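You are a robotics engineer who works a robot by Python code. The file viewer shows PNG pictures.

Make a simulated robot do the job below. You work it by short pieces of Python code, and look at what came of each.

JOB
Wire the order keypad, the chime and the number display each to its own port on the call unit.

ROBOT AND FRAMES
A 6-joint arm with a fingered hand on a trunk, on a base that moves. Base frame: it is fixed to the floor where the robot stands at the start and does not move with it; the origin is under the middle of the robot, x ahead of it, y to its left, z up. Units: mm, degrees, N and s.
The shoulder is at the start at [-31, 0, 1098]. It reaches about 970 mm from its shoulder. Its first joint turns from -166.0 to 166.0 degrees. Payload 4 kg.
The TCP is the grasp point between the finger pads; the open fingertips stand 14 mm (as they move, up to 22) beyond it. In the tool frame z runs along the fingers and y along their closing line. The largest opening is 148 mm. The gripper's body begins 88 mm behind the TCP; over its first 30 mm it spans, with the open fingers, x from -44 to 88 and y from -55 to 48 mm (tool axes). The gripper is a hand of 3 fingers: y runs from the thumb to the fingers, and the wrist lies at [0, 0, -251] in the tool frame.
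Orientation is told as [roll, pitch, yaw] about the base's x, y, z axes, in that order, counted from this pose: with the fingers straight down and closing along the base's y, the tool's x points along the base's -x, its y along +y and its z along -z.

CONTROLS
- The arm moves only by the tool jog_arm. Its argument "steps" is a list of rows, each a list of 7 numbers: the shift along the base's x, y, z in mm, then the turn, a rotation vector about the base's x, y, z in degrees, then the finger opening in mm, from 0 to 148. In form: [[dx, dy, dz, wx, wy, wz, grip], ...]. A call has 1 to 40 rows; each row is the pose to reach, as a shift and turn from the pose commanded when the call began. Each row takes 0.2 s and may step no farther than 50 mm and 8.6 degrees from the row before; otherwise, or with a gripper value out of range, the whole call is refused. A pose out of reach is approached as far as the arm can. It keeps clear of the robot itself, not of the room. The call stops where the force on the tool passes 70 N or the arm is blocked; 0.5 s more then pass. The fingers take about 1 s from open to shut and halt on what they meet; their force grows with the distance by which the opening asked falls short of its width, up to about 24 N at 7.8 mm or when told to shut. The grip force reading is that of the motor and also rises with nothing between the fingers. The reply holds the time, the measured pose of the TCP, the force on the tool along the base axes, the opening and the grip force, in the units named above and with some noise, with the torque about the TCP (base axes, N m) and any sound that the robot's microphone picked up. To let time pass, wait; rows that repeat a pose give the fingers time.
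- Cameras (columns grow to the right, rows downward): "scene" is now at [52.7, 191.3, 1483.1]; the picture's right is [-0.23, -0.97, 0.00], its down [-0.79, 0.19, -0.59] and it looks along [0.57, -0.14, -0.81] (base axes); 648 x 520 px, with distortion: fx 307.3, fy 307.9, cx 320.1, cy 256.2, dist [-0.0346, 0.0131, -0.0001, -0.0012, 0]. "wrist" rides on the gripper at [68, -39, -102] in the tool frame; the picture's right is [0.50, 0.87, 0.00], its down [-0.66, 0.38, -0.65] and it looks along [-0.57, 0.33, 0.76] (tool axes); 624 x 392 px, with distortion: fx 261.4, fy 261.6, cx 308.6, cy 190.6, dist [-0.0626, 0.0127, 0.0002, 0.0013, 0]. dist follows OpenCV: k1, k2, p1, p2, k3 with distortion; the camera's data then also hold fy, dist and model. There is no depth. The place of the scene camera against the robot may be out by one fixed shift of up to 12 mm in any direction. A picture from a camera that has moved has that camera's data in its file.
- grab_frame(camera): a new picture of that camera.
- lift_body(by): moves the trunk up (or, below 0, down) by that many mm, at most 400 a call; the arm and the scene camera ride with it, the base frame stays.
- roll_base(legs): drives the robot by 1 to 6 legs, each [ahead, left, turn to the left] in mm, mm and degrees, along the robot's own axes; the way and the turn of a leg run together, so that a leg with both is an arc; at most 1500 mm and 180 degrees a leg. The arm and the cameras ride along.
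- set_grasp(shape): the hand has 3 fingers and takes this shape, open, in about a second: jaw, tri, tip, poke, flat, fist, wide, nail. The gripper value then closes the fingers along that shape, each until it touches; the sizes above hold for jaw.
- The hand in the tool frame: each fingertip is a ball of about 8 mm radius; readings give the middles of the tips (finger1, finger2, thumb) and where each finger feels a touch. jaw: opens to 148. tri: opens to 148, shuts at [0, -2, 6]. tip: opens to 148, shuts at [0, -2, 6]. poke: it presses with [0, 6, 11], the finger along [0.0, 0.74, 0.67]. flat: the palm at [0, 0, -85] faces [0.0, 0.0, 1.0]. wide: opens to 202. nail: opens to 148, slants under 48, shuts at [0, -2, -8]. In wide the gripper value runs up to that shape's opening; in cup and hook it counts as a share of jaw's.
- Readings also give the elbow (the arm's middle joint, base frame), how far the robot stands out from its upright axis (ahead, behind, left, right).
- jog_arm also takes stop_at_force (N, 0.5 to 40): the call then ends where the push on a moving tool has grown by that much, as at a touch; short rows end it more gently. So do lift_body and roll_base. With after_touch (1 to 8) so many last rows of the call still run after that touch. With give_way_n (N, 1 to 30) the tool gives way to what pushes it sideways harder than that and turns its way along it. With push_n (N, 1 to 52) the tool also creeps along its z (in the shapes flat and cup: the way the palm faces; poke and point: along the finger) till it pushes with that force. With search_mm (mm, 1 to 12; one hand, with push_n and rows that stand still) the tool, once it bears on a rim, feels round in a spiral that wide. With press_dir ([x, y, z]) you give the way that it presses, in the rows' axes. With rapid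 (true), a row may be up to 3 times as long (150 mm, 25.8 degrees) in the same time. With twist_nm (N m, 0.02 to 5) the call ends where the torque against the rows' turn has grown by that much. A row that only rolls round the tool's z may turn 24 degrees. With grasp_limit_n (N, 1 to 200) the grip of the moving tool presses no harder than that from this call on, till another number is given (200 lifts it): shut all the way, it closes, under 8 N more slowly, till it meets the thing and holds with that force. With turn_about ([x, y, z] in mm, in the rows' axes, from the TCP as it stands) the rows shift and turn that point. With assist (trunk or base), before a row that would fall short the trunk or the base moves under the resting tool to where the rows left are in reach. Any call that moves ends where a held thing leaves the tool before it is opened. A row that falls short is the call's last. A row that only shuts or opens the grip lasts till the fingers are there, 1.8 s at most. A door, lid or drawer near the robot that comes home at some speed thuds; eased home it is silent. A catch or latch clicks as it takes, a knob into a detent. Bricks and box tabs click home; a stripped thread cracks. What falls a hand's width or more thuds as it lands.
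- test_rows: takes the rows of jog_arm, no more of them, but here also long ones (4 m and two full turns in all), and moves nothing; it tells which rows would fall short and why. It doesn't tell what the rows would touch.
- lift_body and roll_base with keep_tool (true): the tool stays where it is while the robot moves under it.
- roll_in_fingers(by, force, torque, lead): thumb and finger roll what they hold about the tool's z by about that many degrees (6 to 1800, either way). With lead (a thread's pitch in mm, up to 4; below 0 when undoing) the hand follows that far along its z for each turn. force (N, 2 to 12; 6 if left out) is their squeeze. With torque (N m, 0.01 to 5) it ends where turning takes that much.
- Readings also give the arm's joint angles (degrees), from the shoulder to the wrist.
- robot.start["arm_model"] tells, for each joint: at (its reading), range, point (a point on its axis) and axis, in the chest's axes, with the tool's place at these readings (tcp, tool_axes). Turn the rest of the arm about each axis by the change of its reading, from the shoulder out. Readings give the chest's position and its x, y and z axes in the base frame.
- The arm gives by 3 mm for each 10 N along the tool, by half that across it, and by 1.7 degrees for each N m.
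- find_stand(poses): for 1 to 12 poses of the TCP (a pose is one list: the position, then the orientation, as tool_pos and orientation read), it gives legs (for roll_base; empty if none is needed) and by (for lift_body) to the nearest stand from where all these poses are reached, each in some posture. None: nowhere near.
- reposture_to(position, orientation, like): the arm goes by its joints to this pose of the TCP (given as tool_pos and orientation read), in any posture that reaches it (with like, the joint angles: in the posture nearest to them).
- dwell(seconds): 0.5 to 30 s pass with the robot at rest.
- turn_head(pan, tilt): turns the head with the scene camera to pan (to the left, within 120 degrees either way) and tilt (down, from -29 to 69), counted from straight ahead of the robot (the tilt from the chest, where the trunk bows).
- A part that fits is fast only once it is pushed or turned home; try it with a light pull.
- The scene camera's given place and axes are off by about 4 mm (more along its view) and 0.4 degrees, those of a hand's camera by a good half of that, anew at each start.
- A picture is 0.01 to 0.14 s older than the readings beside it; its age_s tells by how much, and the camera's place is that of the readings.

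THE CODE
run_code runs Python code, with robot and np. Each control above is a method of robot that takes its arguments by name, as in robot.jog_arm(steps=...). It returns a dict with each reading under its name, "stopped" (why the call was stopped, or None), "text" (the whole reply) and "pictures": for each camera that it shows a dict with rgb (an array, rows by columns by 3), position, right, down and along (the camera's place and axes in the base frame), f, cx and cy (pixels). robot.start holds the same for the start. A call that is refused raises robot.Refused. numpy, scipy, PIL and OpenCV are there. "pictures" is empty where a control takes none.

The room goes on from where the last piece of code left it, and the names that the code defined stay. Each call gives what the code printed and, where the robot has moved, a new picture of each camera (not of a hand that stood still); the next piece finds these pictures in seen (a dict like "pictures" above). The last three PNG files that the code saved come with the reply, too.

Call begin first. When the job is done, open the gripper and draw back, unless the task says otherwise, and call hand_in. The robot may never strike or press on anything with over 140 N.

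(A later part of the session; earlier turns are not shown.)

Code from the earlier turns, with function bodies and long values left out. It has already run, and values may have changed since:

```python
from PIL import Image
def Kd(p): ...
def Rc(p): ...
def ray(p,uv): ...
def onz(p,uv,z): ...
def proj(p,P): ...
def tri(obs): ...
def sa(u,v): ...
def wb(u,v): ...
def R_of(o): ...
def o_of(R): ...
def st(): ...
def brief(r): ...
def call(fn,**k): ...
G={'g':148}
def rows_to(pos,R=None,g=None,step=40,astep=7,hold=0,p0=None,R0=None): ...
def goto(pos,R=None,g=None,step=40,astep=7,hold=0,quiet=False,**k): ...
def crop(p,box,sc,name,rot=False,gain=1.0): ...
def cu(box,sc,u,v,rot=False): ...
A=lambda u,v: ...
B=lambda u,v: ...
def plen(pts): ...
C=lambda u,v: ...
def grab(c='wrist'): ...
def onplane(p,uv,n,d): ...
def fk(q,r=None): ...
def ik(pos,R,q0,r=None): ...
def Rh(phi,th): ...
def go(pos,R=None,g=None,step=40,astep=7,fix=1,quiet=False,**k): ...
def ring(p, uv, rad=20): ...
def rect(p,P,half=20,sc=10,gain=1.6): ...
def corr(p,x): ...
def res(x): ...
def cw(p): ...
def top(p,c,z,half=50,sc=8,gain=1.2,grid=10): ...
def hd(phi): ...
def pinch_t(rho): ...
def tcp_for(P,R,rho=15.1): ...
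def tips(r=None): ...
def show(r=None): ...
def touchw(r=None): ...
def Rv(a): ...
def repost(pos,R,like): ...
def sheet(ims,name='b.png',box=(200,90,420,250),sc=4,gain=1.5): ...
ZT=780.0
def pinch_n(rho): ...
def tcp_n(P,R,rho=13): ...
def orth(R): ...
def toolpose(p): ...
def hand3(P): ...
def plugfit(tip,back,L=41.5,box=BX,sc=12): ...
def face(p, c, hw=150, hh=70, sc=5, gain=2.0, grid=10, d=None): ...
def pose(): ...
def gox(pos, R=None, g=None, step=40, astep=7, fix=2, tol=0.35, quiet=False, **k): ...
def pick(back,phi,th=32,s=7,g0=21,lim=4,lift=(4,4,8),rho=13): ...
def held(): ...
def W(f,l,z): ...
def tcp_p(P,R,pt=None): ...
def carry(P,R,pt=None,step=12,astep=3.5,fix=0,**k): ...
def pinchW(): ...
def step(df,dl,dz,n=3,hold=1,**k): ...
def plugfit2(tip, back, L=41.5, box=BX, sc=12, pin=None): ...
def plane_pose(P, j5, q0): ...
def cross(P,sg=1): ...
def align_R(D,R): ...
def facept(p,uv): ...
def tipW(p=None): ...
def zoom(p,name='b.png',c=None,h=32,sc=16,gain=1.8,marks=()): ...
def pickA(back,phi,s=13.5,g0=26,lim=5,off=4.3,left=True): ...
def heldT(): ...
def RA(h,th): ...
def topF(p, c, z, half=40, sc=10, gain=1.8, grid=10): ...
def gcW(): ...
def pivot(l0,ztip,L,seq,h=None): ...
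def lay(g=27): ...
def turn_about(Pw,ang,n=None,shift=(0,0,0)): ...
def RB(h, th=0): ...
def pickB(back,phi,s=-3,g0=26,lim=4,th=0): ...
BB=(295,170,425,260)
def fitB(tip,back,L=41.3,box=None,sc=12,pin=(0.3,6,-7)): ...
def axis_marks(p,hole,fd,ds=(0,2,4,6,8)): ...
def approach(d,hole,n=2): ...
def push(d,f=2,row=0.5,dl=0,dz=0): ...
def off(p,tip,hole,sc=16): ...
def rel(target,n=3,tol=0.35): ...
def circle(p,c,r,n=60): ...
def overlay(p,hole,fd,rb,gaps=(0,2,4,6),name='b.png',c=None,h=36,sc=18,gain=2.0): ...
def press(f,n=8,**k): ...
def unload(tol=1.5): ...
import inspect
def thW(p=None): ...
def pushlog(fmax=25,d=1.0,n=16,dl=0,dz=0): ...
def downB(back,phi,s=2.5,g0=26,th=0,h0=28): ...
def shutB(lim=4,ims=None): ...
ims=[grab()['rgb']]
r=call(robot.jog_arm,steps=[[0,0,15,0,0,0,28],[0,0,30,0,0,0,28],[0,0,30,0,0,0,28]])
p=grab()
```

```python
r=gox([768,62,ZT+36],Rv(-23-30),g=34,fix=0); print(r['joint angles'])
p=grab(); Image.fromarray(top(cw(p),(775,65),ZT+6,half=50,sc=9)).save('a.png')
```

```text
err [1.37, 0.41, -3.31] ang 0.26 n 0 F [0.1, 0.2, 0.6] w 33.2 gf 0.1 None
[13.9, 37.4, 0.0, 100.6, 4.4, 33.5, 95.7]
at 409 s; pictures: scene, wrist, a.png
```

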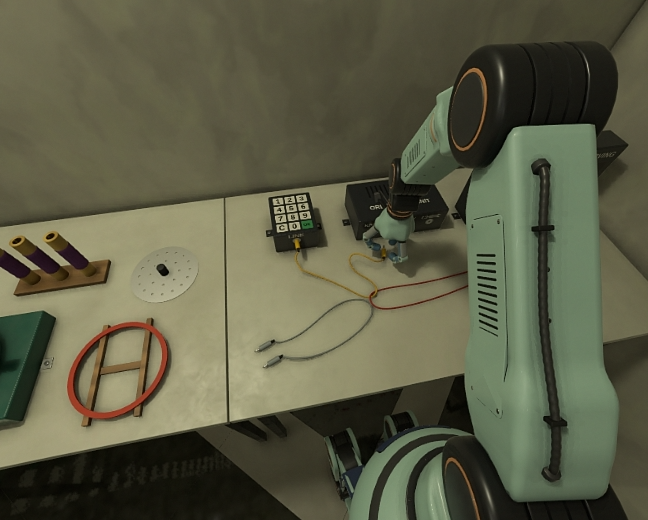

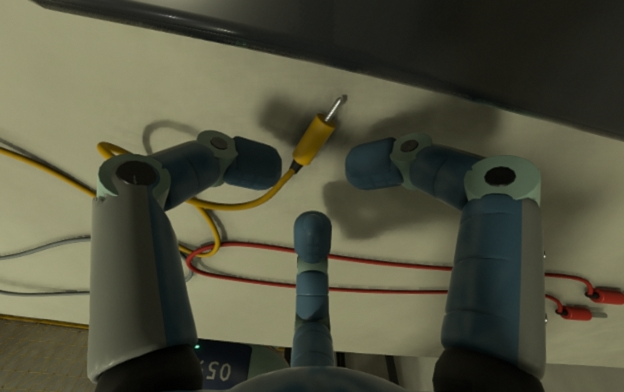

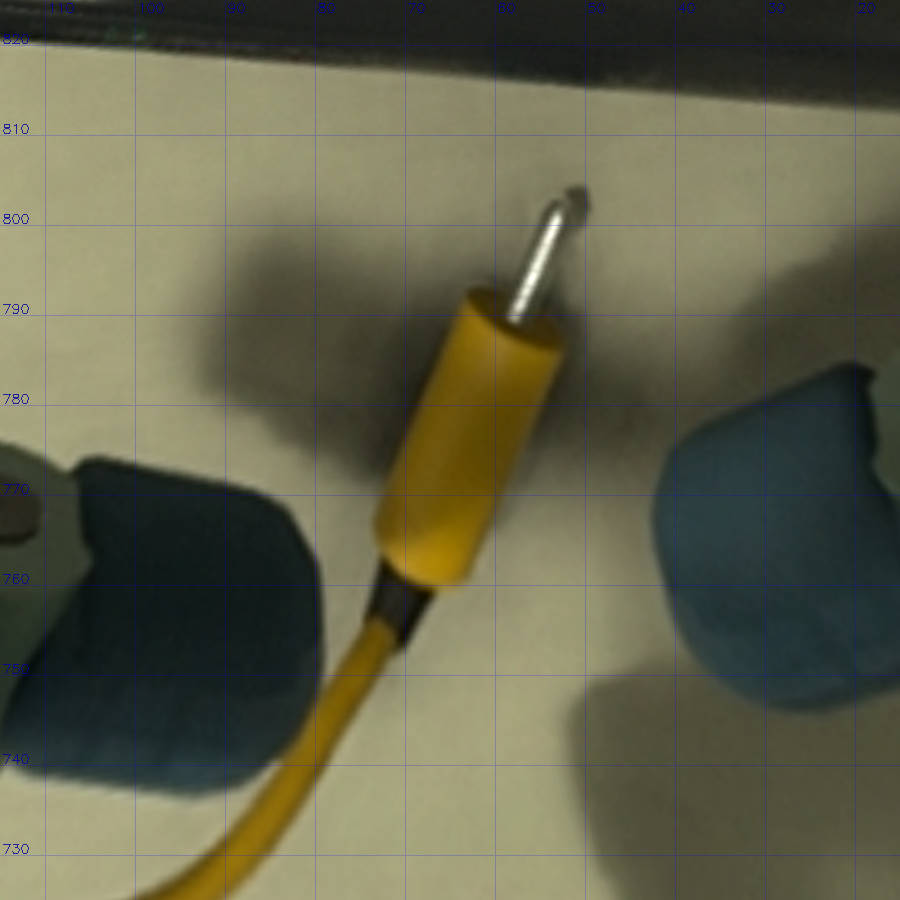

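```python
r=pickA((764.5,68.2),-21.5,s=14.5)
if r['gripper_width']>5:
    r=turn_about((755,72),60,shift=(-22,0,0)); brief(r); heldT()
p=grab(); Image.fromarray(top(cw(p),(745,80),ZT+12,half=50,sc=9)).save('a.png')
```

```text
err [-0.76, 0.99, 1.42] ang 0.30 n 0 F [0.2, 0.4, -0.7] w 29.3 gf 4.0 None
err [0.6, -0.27, -0.43] ang 0.27 n 2 F [0.5, -0.8, -0.5] w 25.6 gf 0.1 None
t 414.1 pos [774.5, 58.6, 779.7] o [0.2, 0.0, 158.6] F [-0.5, -0.3, 0.3] M [-0.01, 0.02, 0.02] w 26.2 gf 0.1 stop stopped in row 10: the force on the tool changed by as much as was asked; the commanded pose now lies on the row's line, as far along as the tool got
t 414.9 pos [774.9, 58.5, 780.0] o [0.2, 0.0, 158.6] F [0.4, -0.1, 2.2] M [0.04, 0.01, 0.0] w 27.0 gf 0.0 stop None
[None, [755.7, 56.6, 0.6], [782.4, 77.9, 1.4]]
t 416.2 pos [774.6, 58.7, 779.7] o [0.2, 0.0, 158.6] F [-0.1, -0.2, 1.0] M [0.01, -0.03, 0.01] w 17.8 gf 3.2 stop None
t 416.9 pos [773.8, 58.8, 788.3] o [0.2, 0.1, 158.6] F [0.8, -0.4, -0.4] M [-0.01, 0.02, -0.01] w 17.4 gf 3.1 stop None
touch [[10.9, 1.7, -7.8], [-12.4, 0.7, -7.2], [0.7, -10.5, -6.6]] tips [[13.1, 8.1, -9.5], [-13.4, 7.3, -9.1], [0.1, -16.5, -7.4]]
t 419.9 pos [754.1, 82.7, 786.8] o [0.1, 0.2, -141.3] F [0.3, -0.5, 0.1] M [-0.02, 0.02, -0.02] w 15.8 gf 3.2 stop None
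touch [[9.9, 1.8, -7.2], [-10.2, -0.3, -4.7], [0.2, -9.6, -6.3]] tips [[12.5, 8.4, -9.8], [-12.0, 7.1, -9.1], [-0.9, -15.8, -9.2]]
at 420 s; pictures: scene, wrist, b.png, a.png
```

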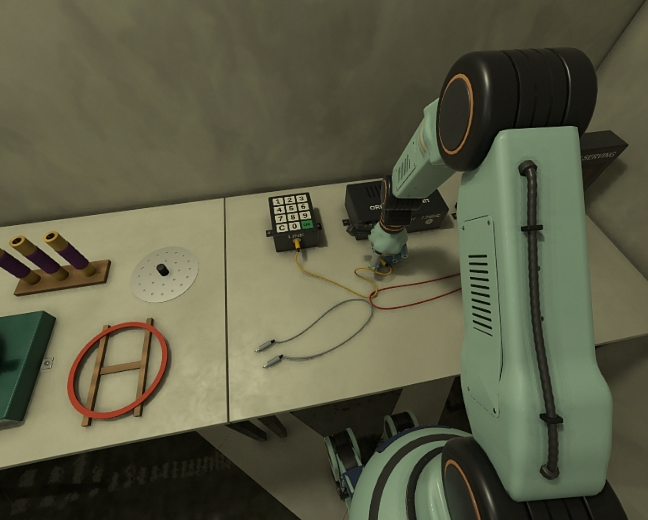

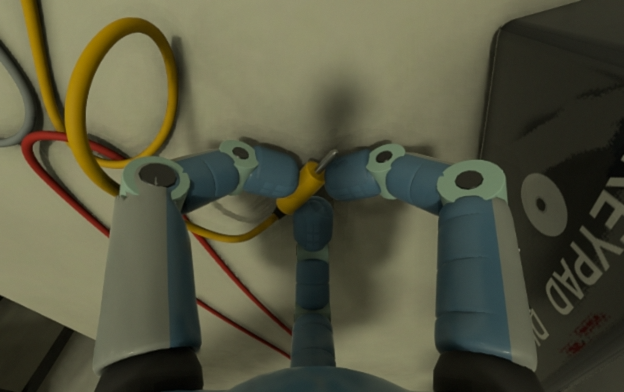

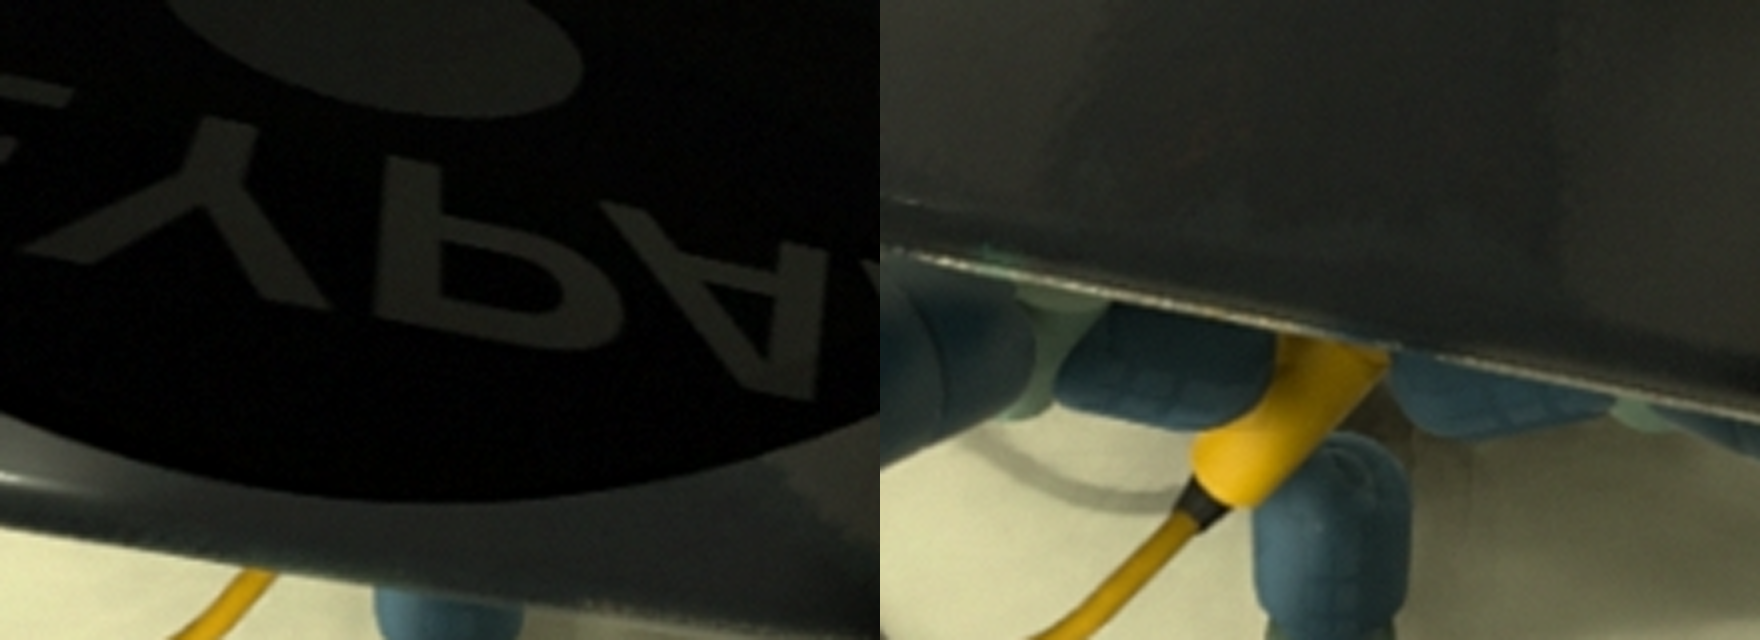

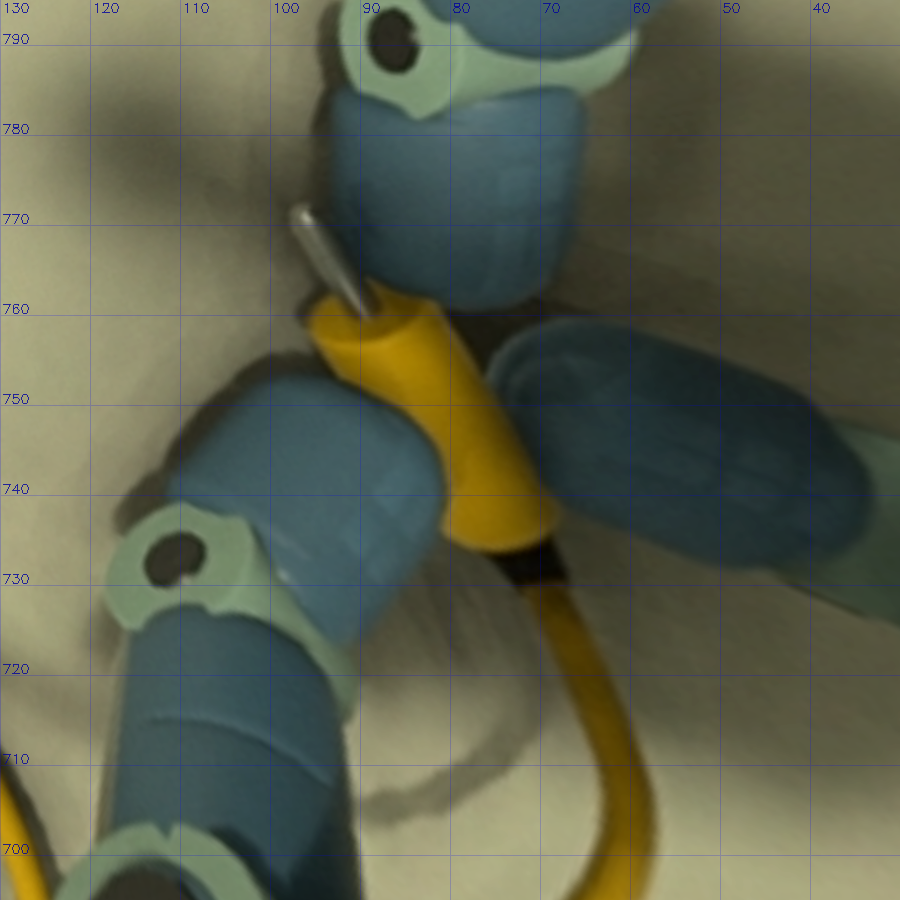

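```python
r=turn_about((731,70),15,shift=(3,6,0)); brief(r)
lay()
p1=grab()
r=gox([735,80,ZT+45],RB(45),g=40,fix=0); print(r['joint angles'])
p=grab(); Image.fromarray(np.hstack([top(cw(q),(740,85),ZT+6,half=50,sc=8) for q in (p1,p)])).save('a.png')
```

```text
t 420.9 pos [755.2, 94.2, 789.2] o [0.2, 0.3, -126.8] F [0.7, 0.3, 0.7] M [-0.01, -0.01, 0.01] w 15.8 gf 3.4 stop None
t 422.9 pos [753.1, 93.5, 780.6] o [0.1, 0.3, -126.8] F [0.5, 0.1, 1.7] M [-0.04, 0.02, 0.0] w 15.3 gf 4.2 stop stopped in row 8: the force on the tool changed by as much as was asked; the commanded pose now lies on the row's line, as far along as the tool got
err [2.03, 3.32, -0.47] ang 0.57 n 0 F [0.7, 0.2, -1.0] w 40.1 gf 0.1 None
[12.2, 32.7, 0.0, 108.5, 3.2, 30.1, -60.3]
at 428 s; pictures: scene, wrist, a.png
```

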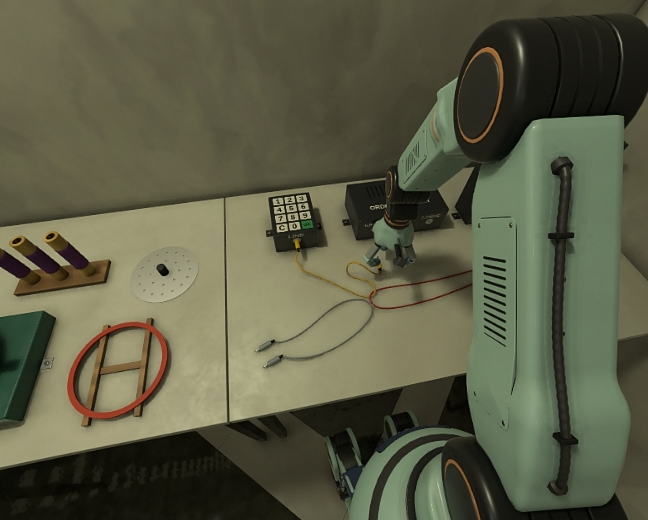

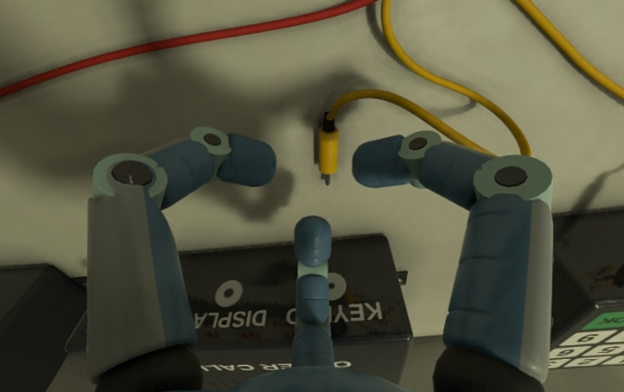

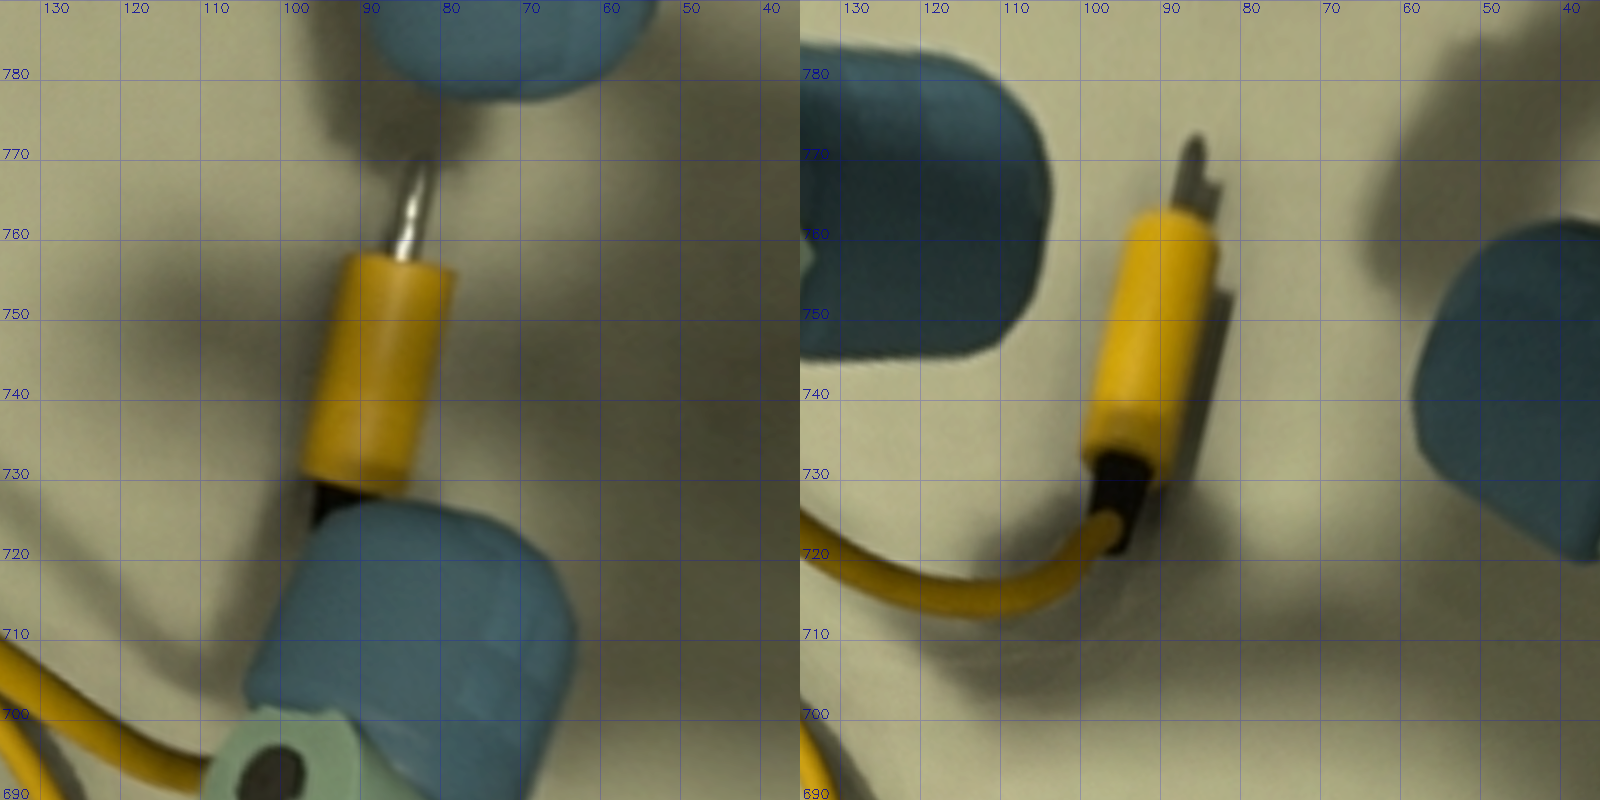

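```python
r=gox([726,93,ZT+40],RB(-11),g=30,fix=0)
p=grab(); Image.fromarray(top(cw(p),(740,90),ZT+6,half=50,sc=8)).save('a.png')
```

```text
err [0.93, -0.85, -0.77] ang 0.30 n 0 F [-0.8, -0.1, 0.4] w 29.4 gf 0.1 None
at 431 s; pictures: scene, wrist, a.png
```

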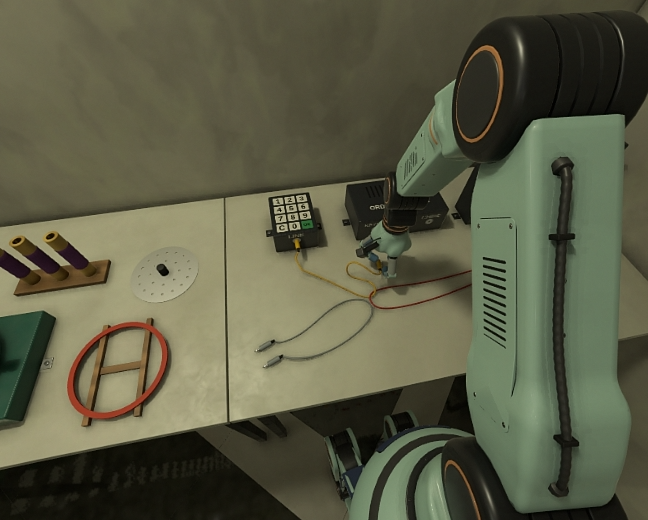

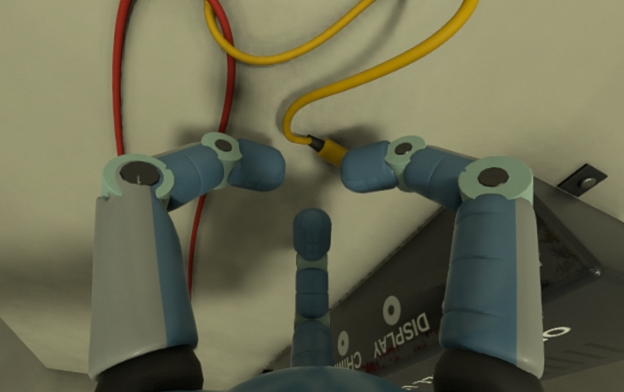

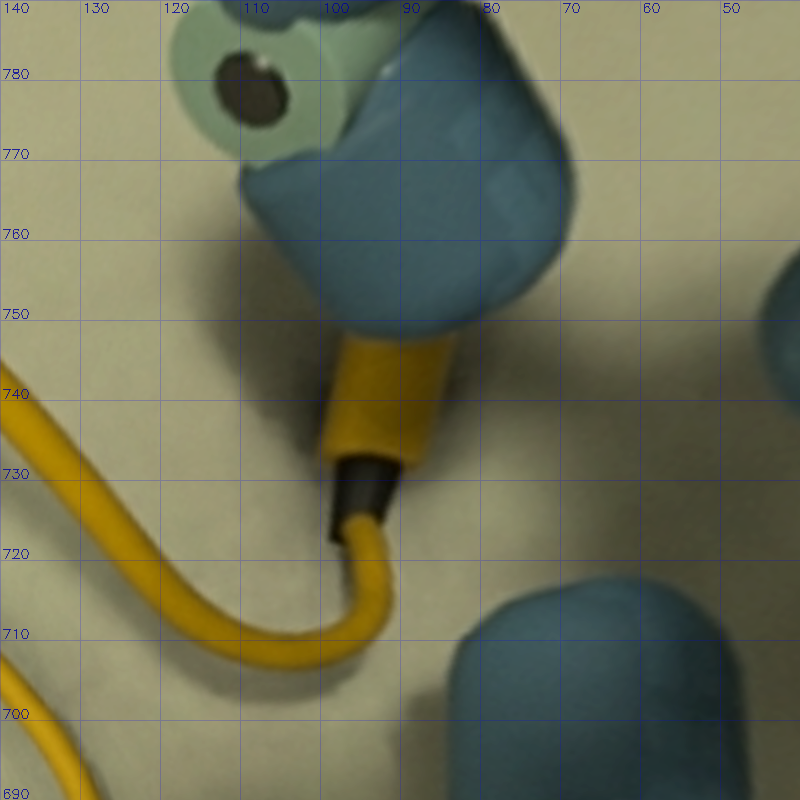

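```python
R=RB(-9)
r=gox([713,97.5,ZT+30],R,g=24,fix=0)
r=gox([713,97.5,ZT+10],R,g=24,fix=1,tol=.8)
r=call(robot.jog_arm,steps=[[0,0,-1.5*(i+1),0,0,0,24] for i in range(10)],stop_at_force=3); brief(r)
r=call(robot.jog_arm,steps=[[0,0,2,0,0,0,24]]*2); brief(r)
ims=[grab()['rgb']]
d=hd(-10)
r=call(robot.jog_arm,steps=[[d[0]*2*(i+1),d[1]*2*(i+1),0,0,0,0,24 if i<6 else 21] for i in range(12)],stop_at_force=4); G['g']=21; brief(r); ims.append(grab()['rgb'])
sheet(ims,box=(220,110,440,270))
```

```text
err [-0.82, 0.45, 3.33] ang 0.45 n 0 F [-0.3, -0.6, -0.4] w 25.8 gf 4.4 None
err [-0.45, -0.11, 1.27] ang 0.29 n 1 F [0.2, -0.4, -0.6] w 23.4 gf 0.1 None
t 435.0 pos [714.9, 98.0, 779.8] o [-0.2, 0.0, -99.1] F [0.5, 0.5, 0.4] M [-0.01, 0.0, 0.01] w 23.9 gf 0.0 stop stopped in row 8: the force on the tool changed by as much as was asked; the commanded pose now lies on the row's line, as far along as the tool got
t 435.6 pos [714.5, 98.3, 781.4] o [-0.2, 0.0, -99.1] F [-0.5, -0.6, 0.5] M [0.01, -0.01, -0.02] w 24.5 gf 0.1 stop None
t 438.5 pos [737.3, 91.6, 781.2] o [-0.2, 0.0, -99.1] F [-0.4, 0.9, -0.3] M [0.0, 0.02, 0.02] w 20.7 gf 0.1 stop None
at 439 s; pictures: scene, wrist, b.png
```

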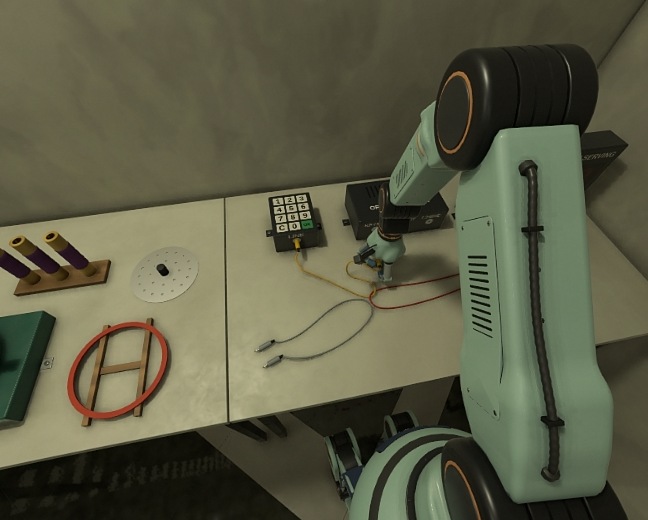

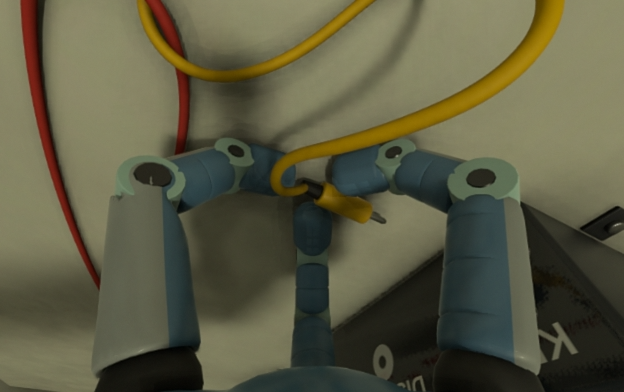

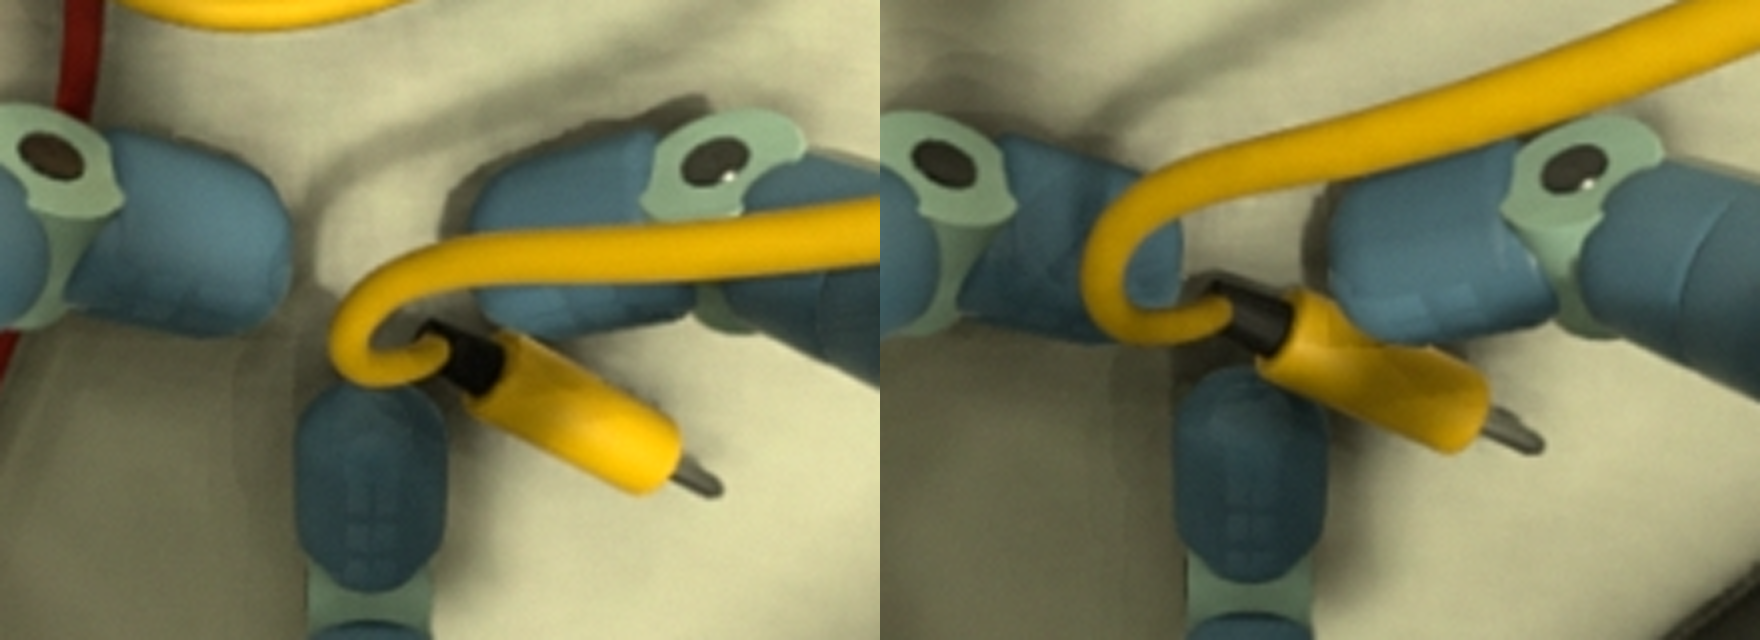

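```python
r=call(robot.jog_arm,steps=[[0,0,0,0,0,0,21]]*3,push_n=2); brief(r); print(touchw())
ims=[grab()['rgb']]
r=call(robot.jog_arm,steps=[[0,0,0,0,0,0,0]]*6,push_n=2,grasp_limit_n=4); brief(r); G['g']=0; heldT(); ims.append(grab()['rgb'])
r=call(robot.dwell,seconds=1); brief(r); heldT(); ims.append(grab()['rgb'])
sheet(ims,box=(220,110,440,270))
```

```text
t 440.7 pos [736.9, 92.1, 779.4] o [-0.2, 0.0, -99.1] F [-0.2, 1.0, 0.2] M [-0.05, 0.03, 0.0] w 20.7 gf 0.0 stop None
[]
t 443.1 pos [736.9, 91.6, 777.9] o [-0.2, 0.0, -99.1] F [-0.4, 0.2, 2.0] M [0.03, -0.04, 0.0] w 0.5 gf 3.5 stop None
touch None tips [[10.2, 6.4, -9.5], [-10.0, 6.0, -8.6], [-0.4, -1.9, -9.8]]
t 444.1 pos [736.8, 91.6, 777.8] o [-0.2, 0.0, -99.1] F [-0.5, -0.4, 2.5] M [-0.06, -0.01, 0.01] w 0.5 gf 4.1 stop None
touch None tips [[10.2, 6.4, -9.5], [-10.0, 6.0, -8.6], [-0.4, -1.9, -9.8]]
at 444 s; pictures: scene, wrist, b.png
```

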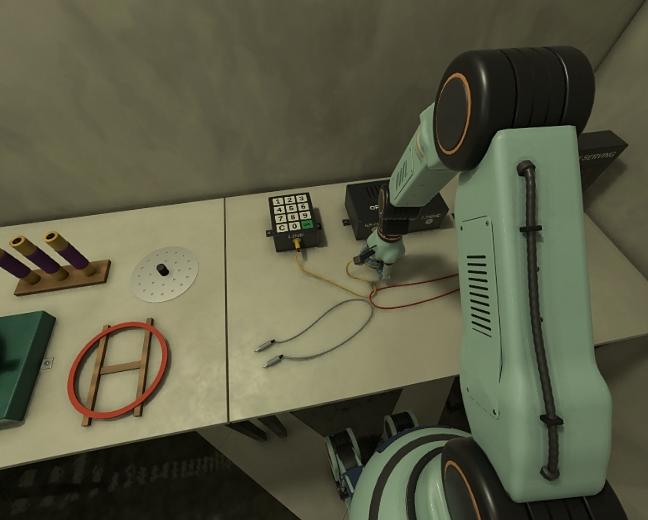

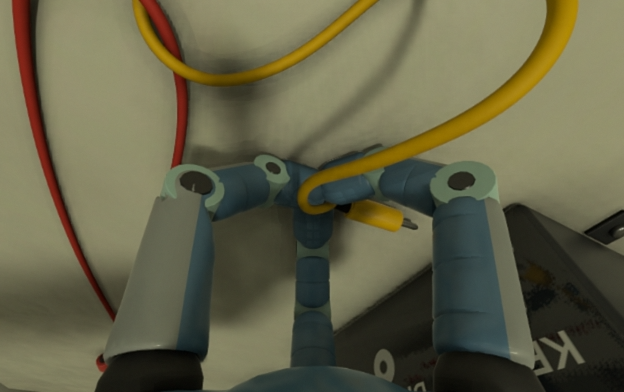

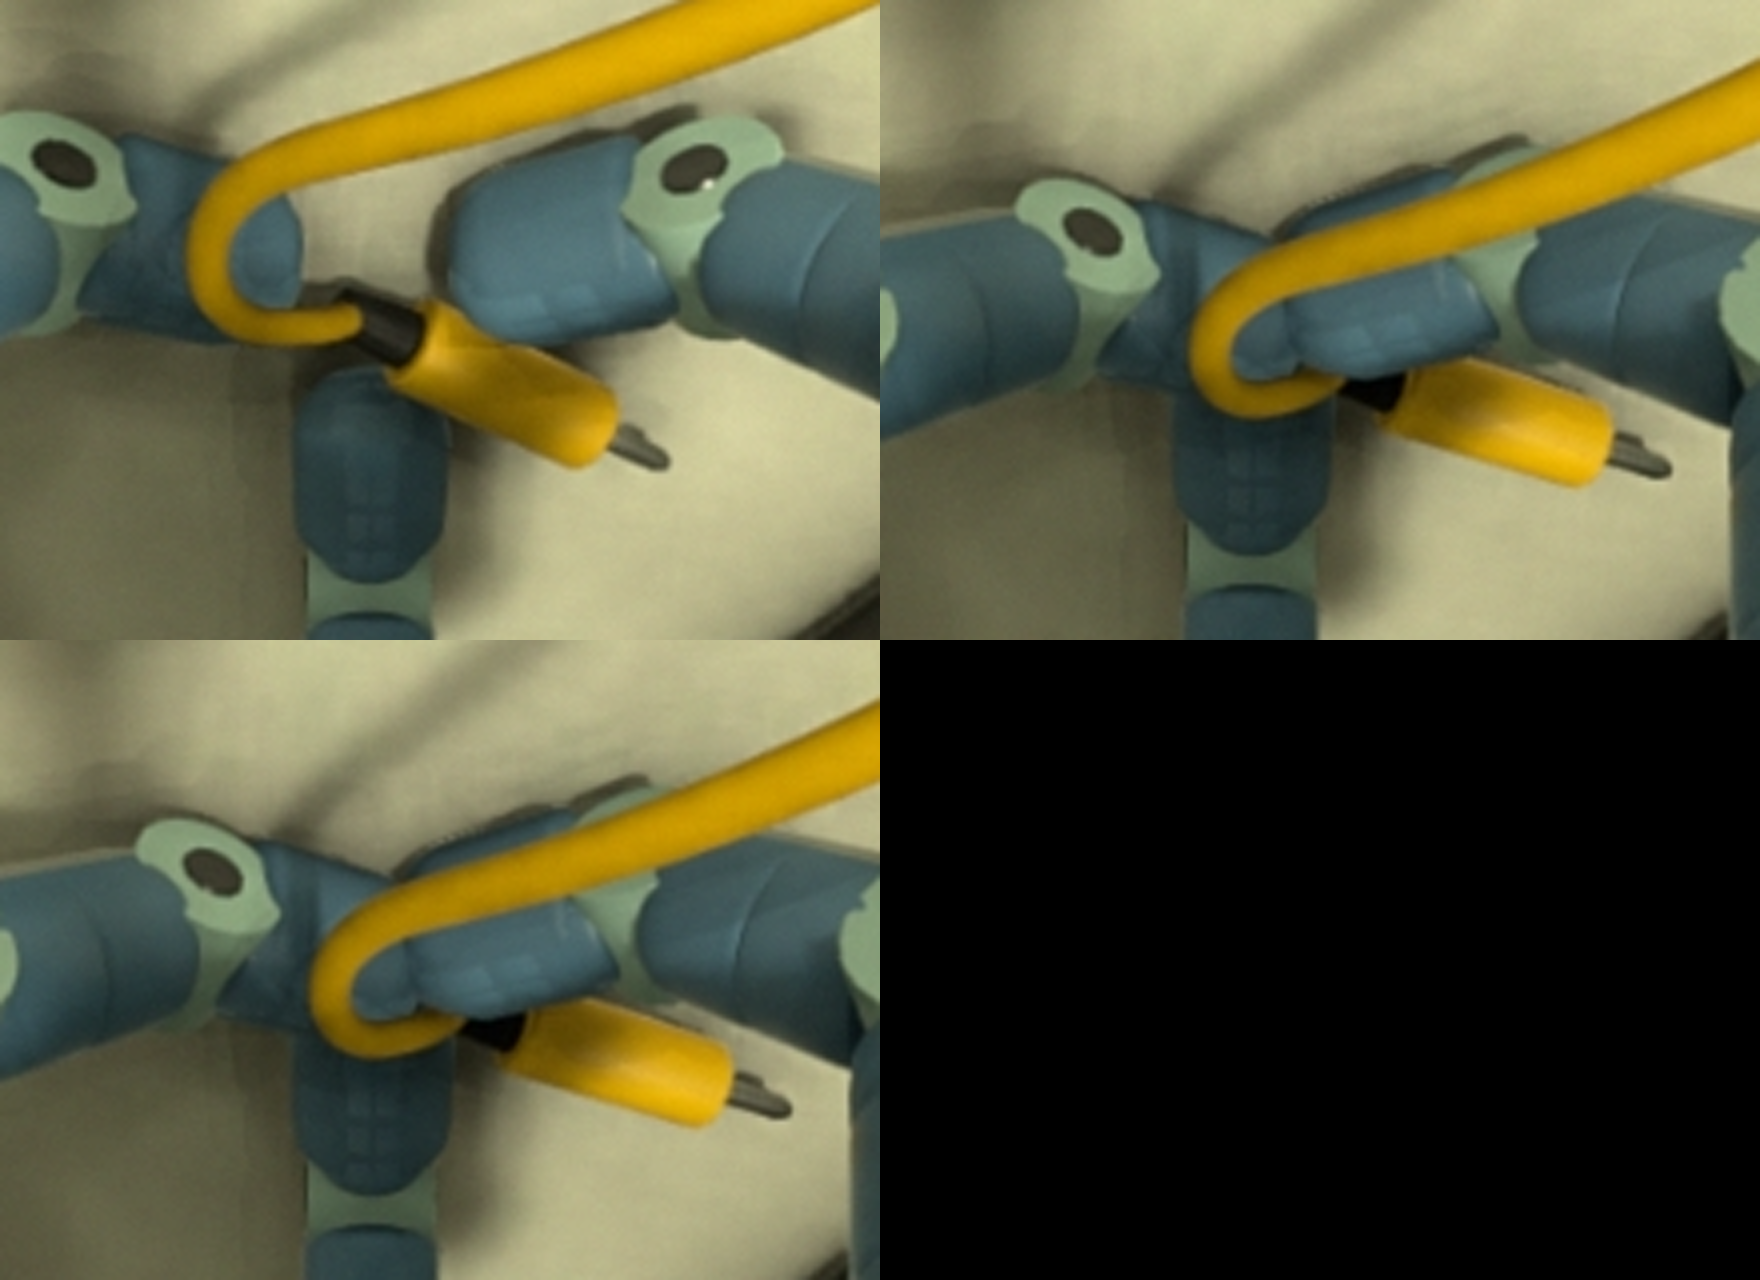

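```python
r=call(robot.jog_arm,steps=[[0,0,3.5,0,0,0,26]]*3); G['g']=26; brief(r)
p=grab(); Image.fromarray(top(cw(p),(770,90),ZT+6,half=50,sc=8)).save('a.png'); print(pose()[0])
```

```text
t 445.2 pos [735.6, 92.7, 780.9] o [-0.2, 0.0, -99.1] F [-0.5, -1.2, -0.5] M [-0.05, 0.03, 0.0] w 25.9 gf 0.0 stop None
[735.6  91.9 781.7]
at 445 s; pictures: scene, wrist, a.png
```

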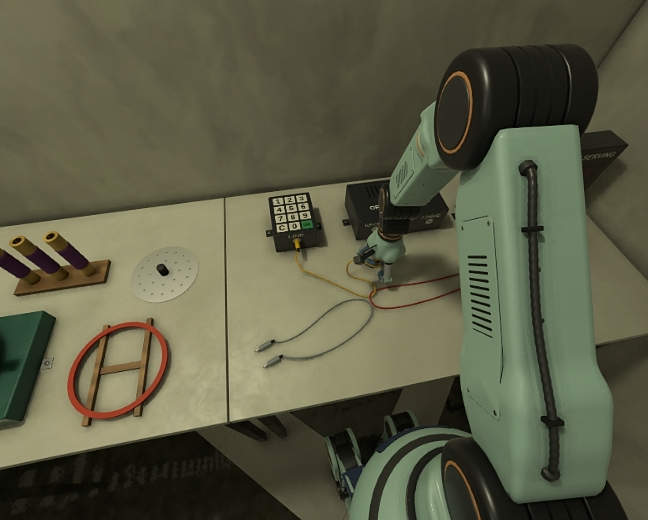

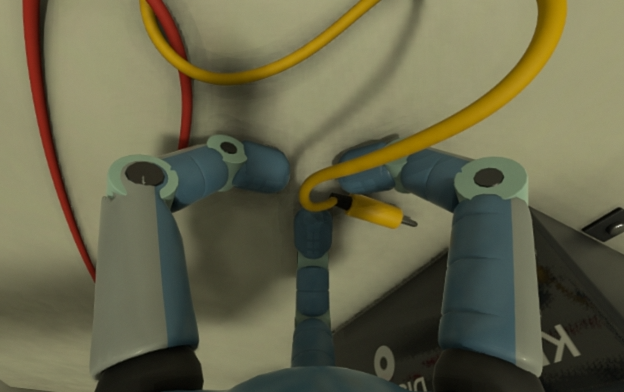

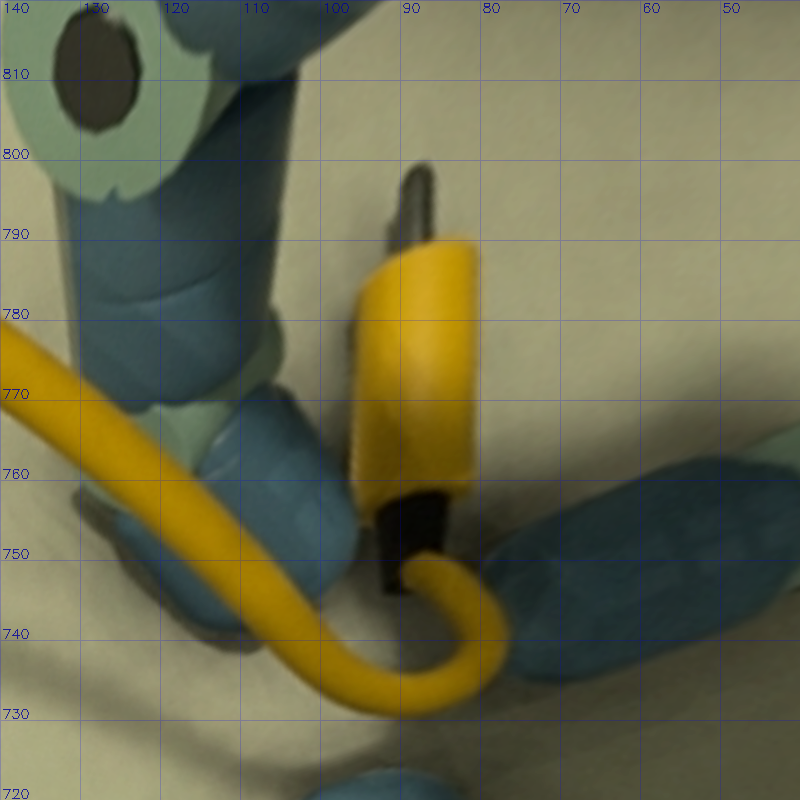

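```python
r=gox([752,89,ZT+1.8],RB(-4),g=25,step=2.5,astep=1,fix=0,stop_at_force=4)
ims=[grab()['rgb']]
r=gox([784,87.3,ZT+1.8],RB(-4),g=21,step=2.5,astep=1,fix=0,stop_at_force=4); ims.append(grab()['rgb'])
r=gox([792,86.8,ZT+1.8],RB(-4),g=21,step=1,astep=1,fix=0,stop_at_force=2.5); heldT(); p=grab(); ims.append(p['rgb'])
sheet(ims,box=(220,110,440,270)); Image.fromarray(top(cw(p),(805,87),ZT+6,half=40,sc=10)).save('a.png')
```

```text
err [1.15, 1.71, -0.45] ang 0.04 n 0 F [-0.6, 0.6, 0.6] w 26.0 gf 0.0 None
err [-0.27, -1.05, 0.24] ang 0.27 n 0 F [-1.0, -0.6, -0.7] w 20.9 gf 0.0 None
err [-0.53, -0.36, 0.16] ang 0.20 n 0 F [-0.5, 0.8, 0.0] w 20.9 gf 0.1 None
touch None tips [[15.4, 8.8, -8.4], [-15.9, 8.7, -8.3], [0.3, -18.3, -8.1]]
at 452 s; pictures: scene, wrist, b.png, a.png
```

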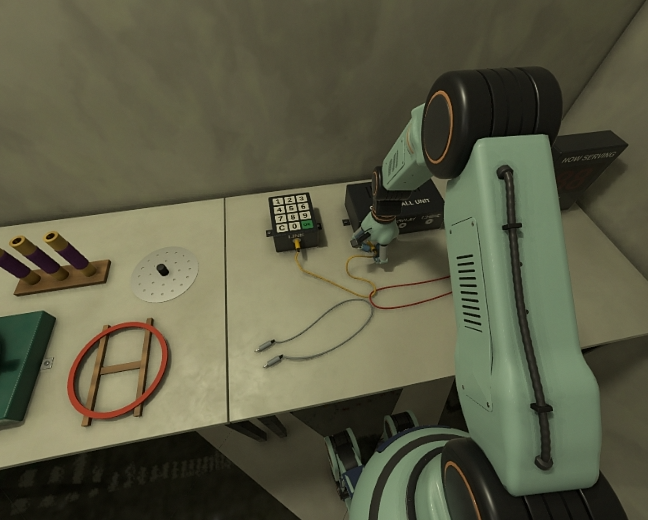

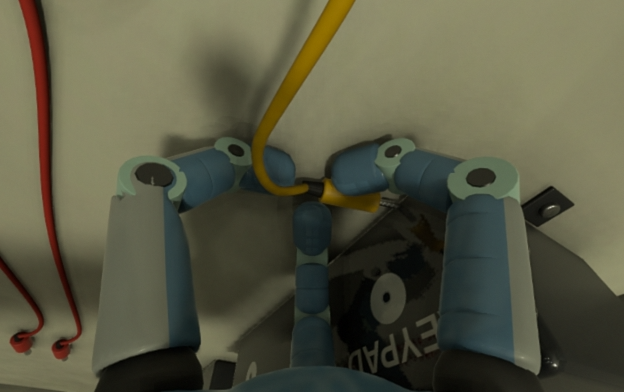

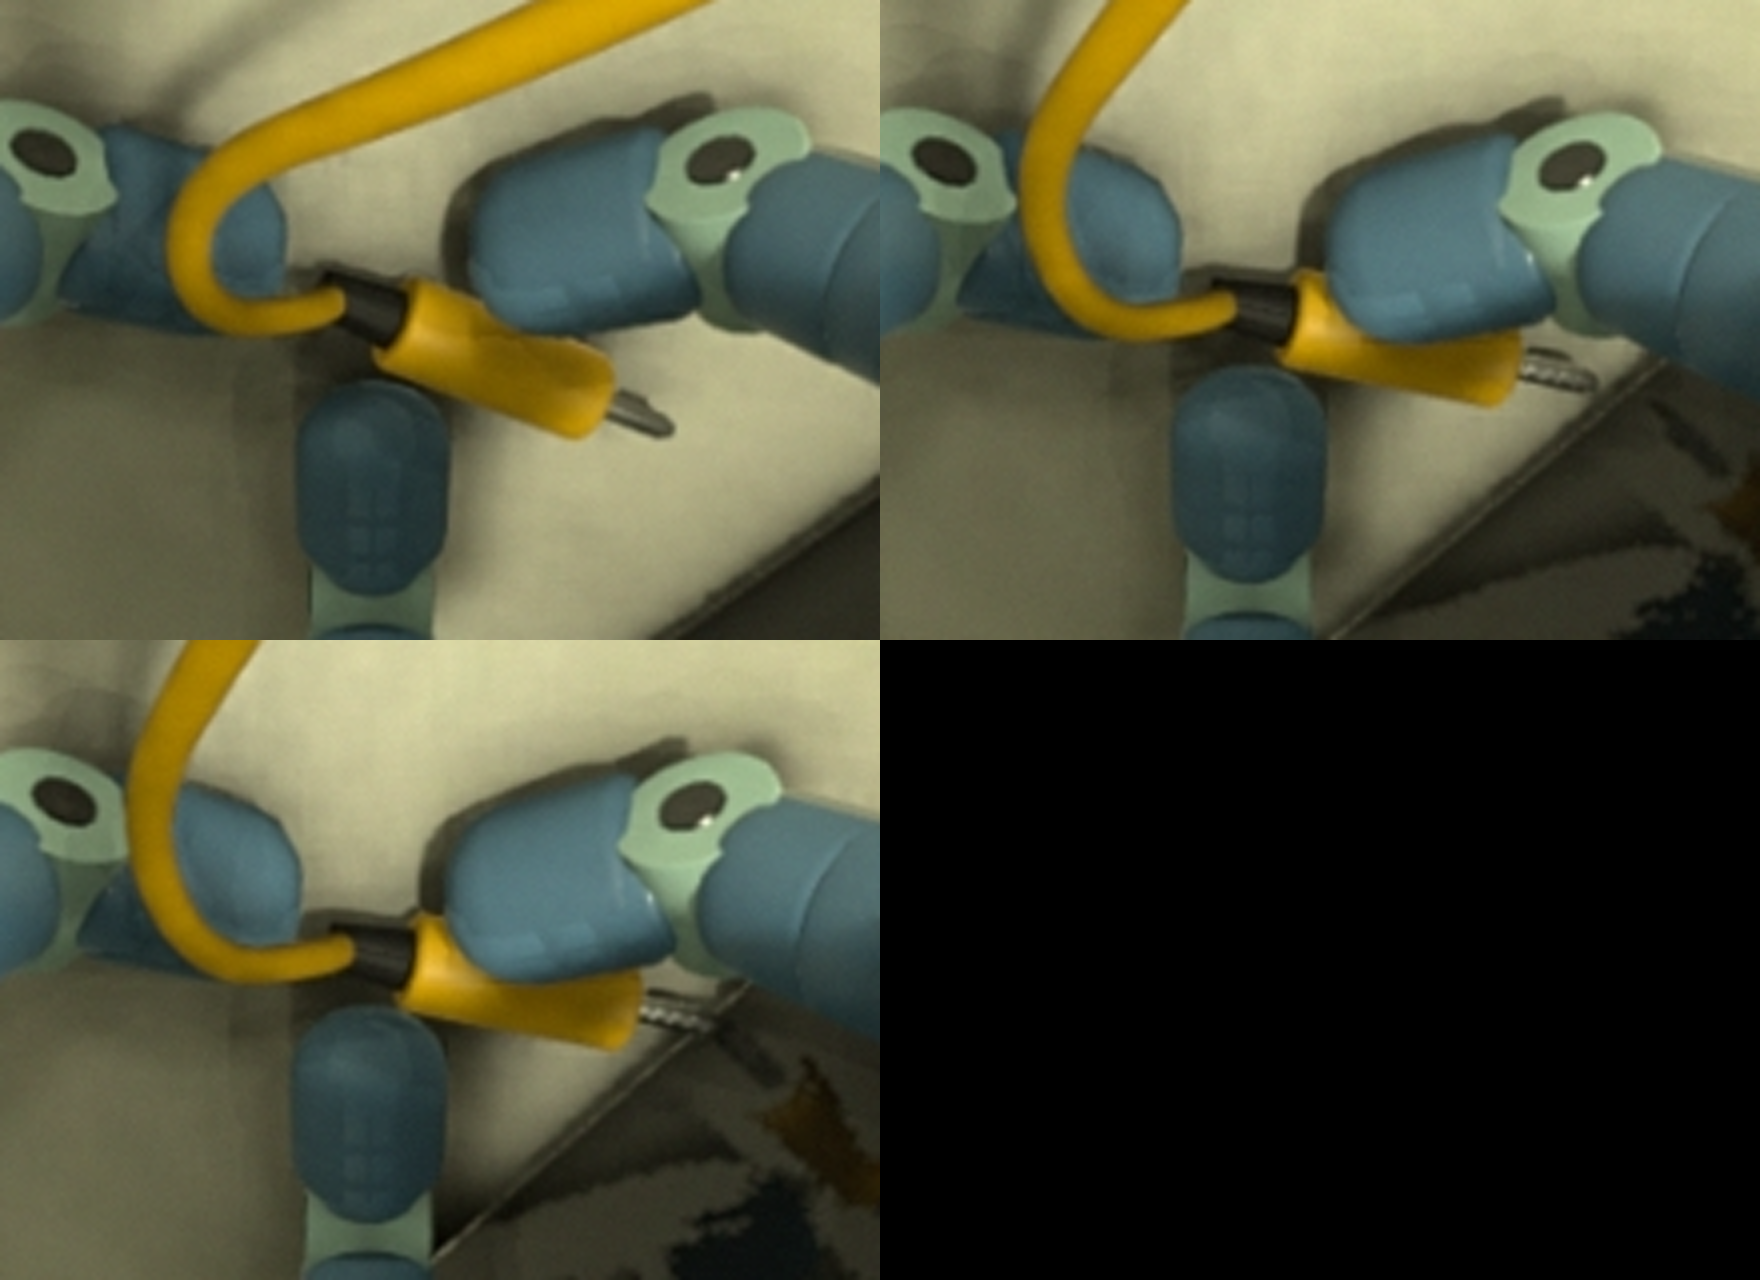

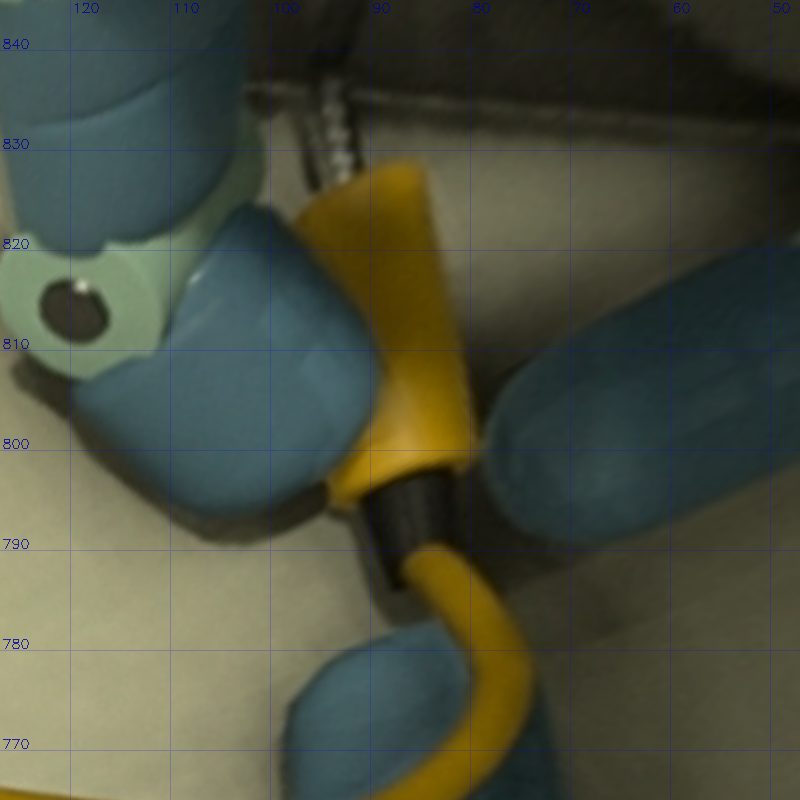

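```python
r=gox([793.5,88,ZT+1.8],RB(-4),g=21,step=0.7,astep=1,fix=0,stop_at_force=2.5)
r=gox([794.5,96,ZT+1.5],RB(-3),g=21,step=1.5,astep=1,fix=0,stop_at_force=2.5); heldT(); p=grab()
sheet([p['rgb']],box=(220,110,440,270)); Image.fromarray(top(cw(p),(805,93),ZT+6,half=40,sc=10)).save('a.png')
```

```text
err [-0.26, 0.2, 0.49] ang 0.71 n 0 F [-0.1, 0.0, 0.5] w 22.3 gf 0.0 None
err [1.58, -1.89, -0.42] ang 0.37 n 0 F [-3.2, 0.0, 0.9] w 21.2 gf 0.0 None
touch None tips [[15.4, 8.8, -8.4], [-15.9, 8.7, -8.3], [0.3, -18.3, -8.1]]
at 455 s; pictures: scene, wrist, b.png, a.png
```

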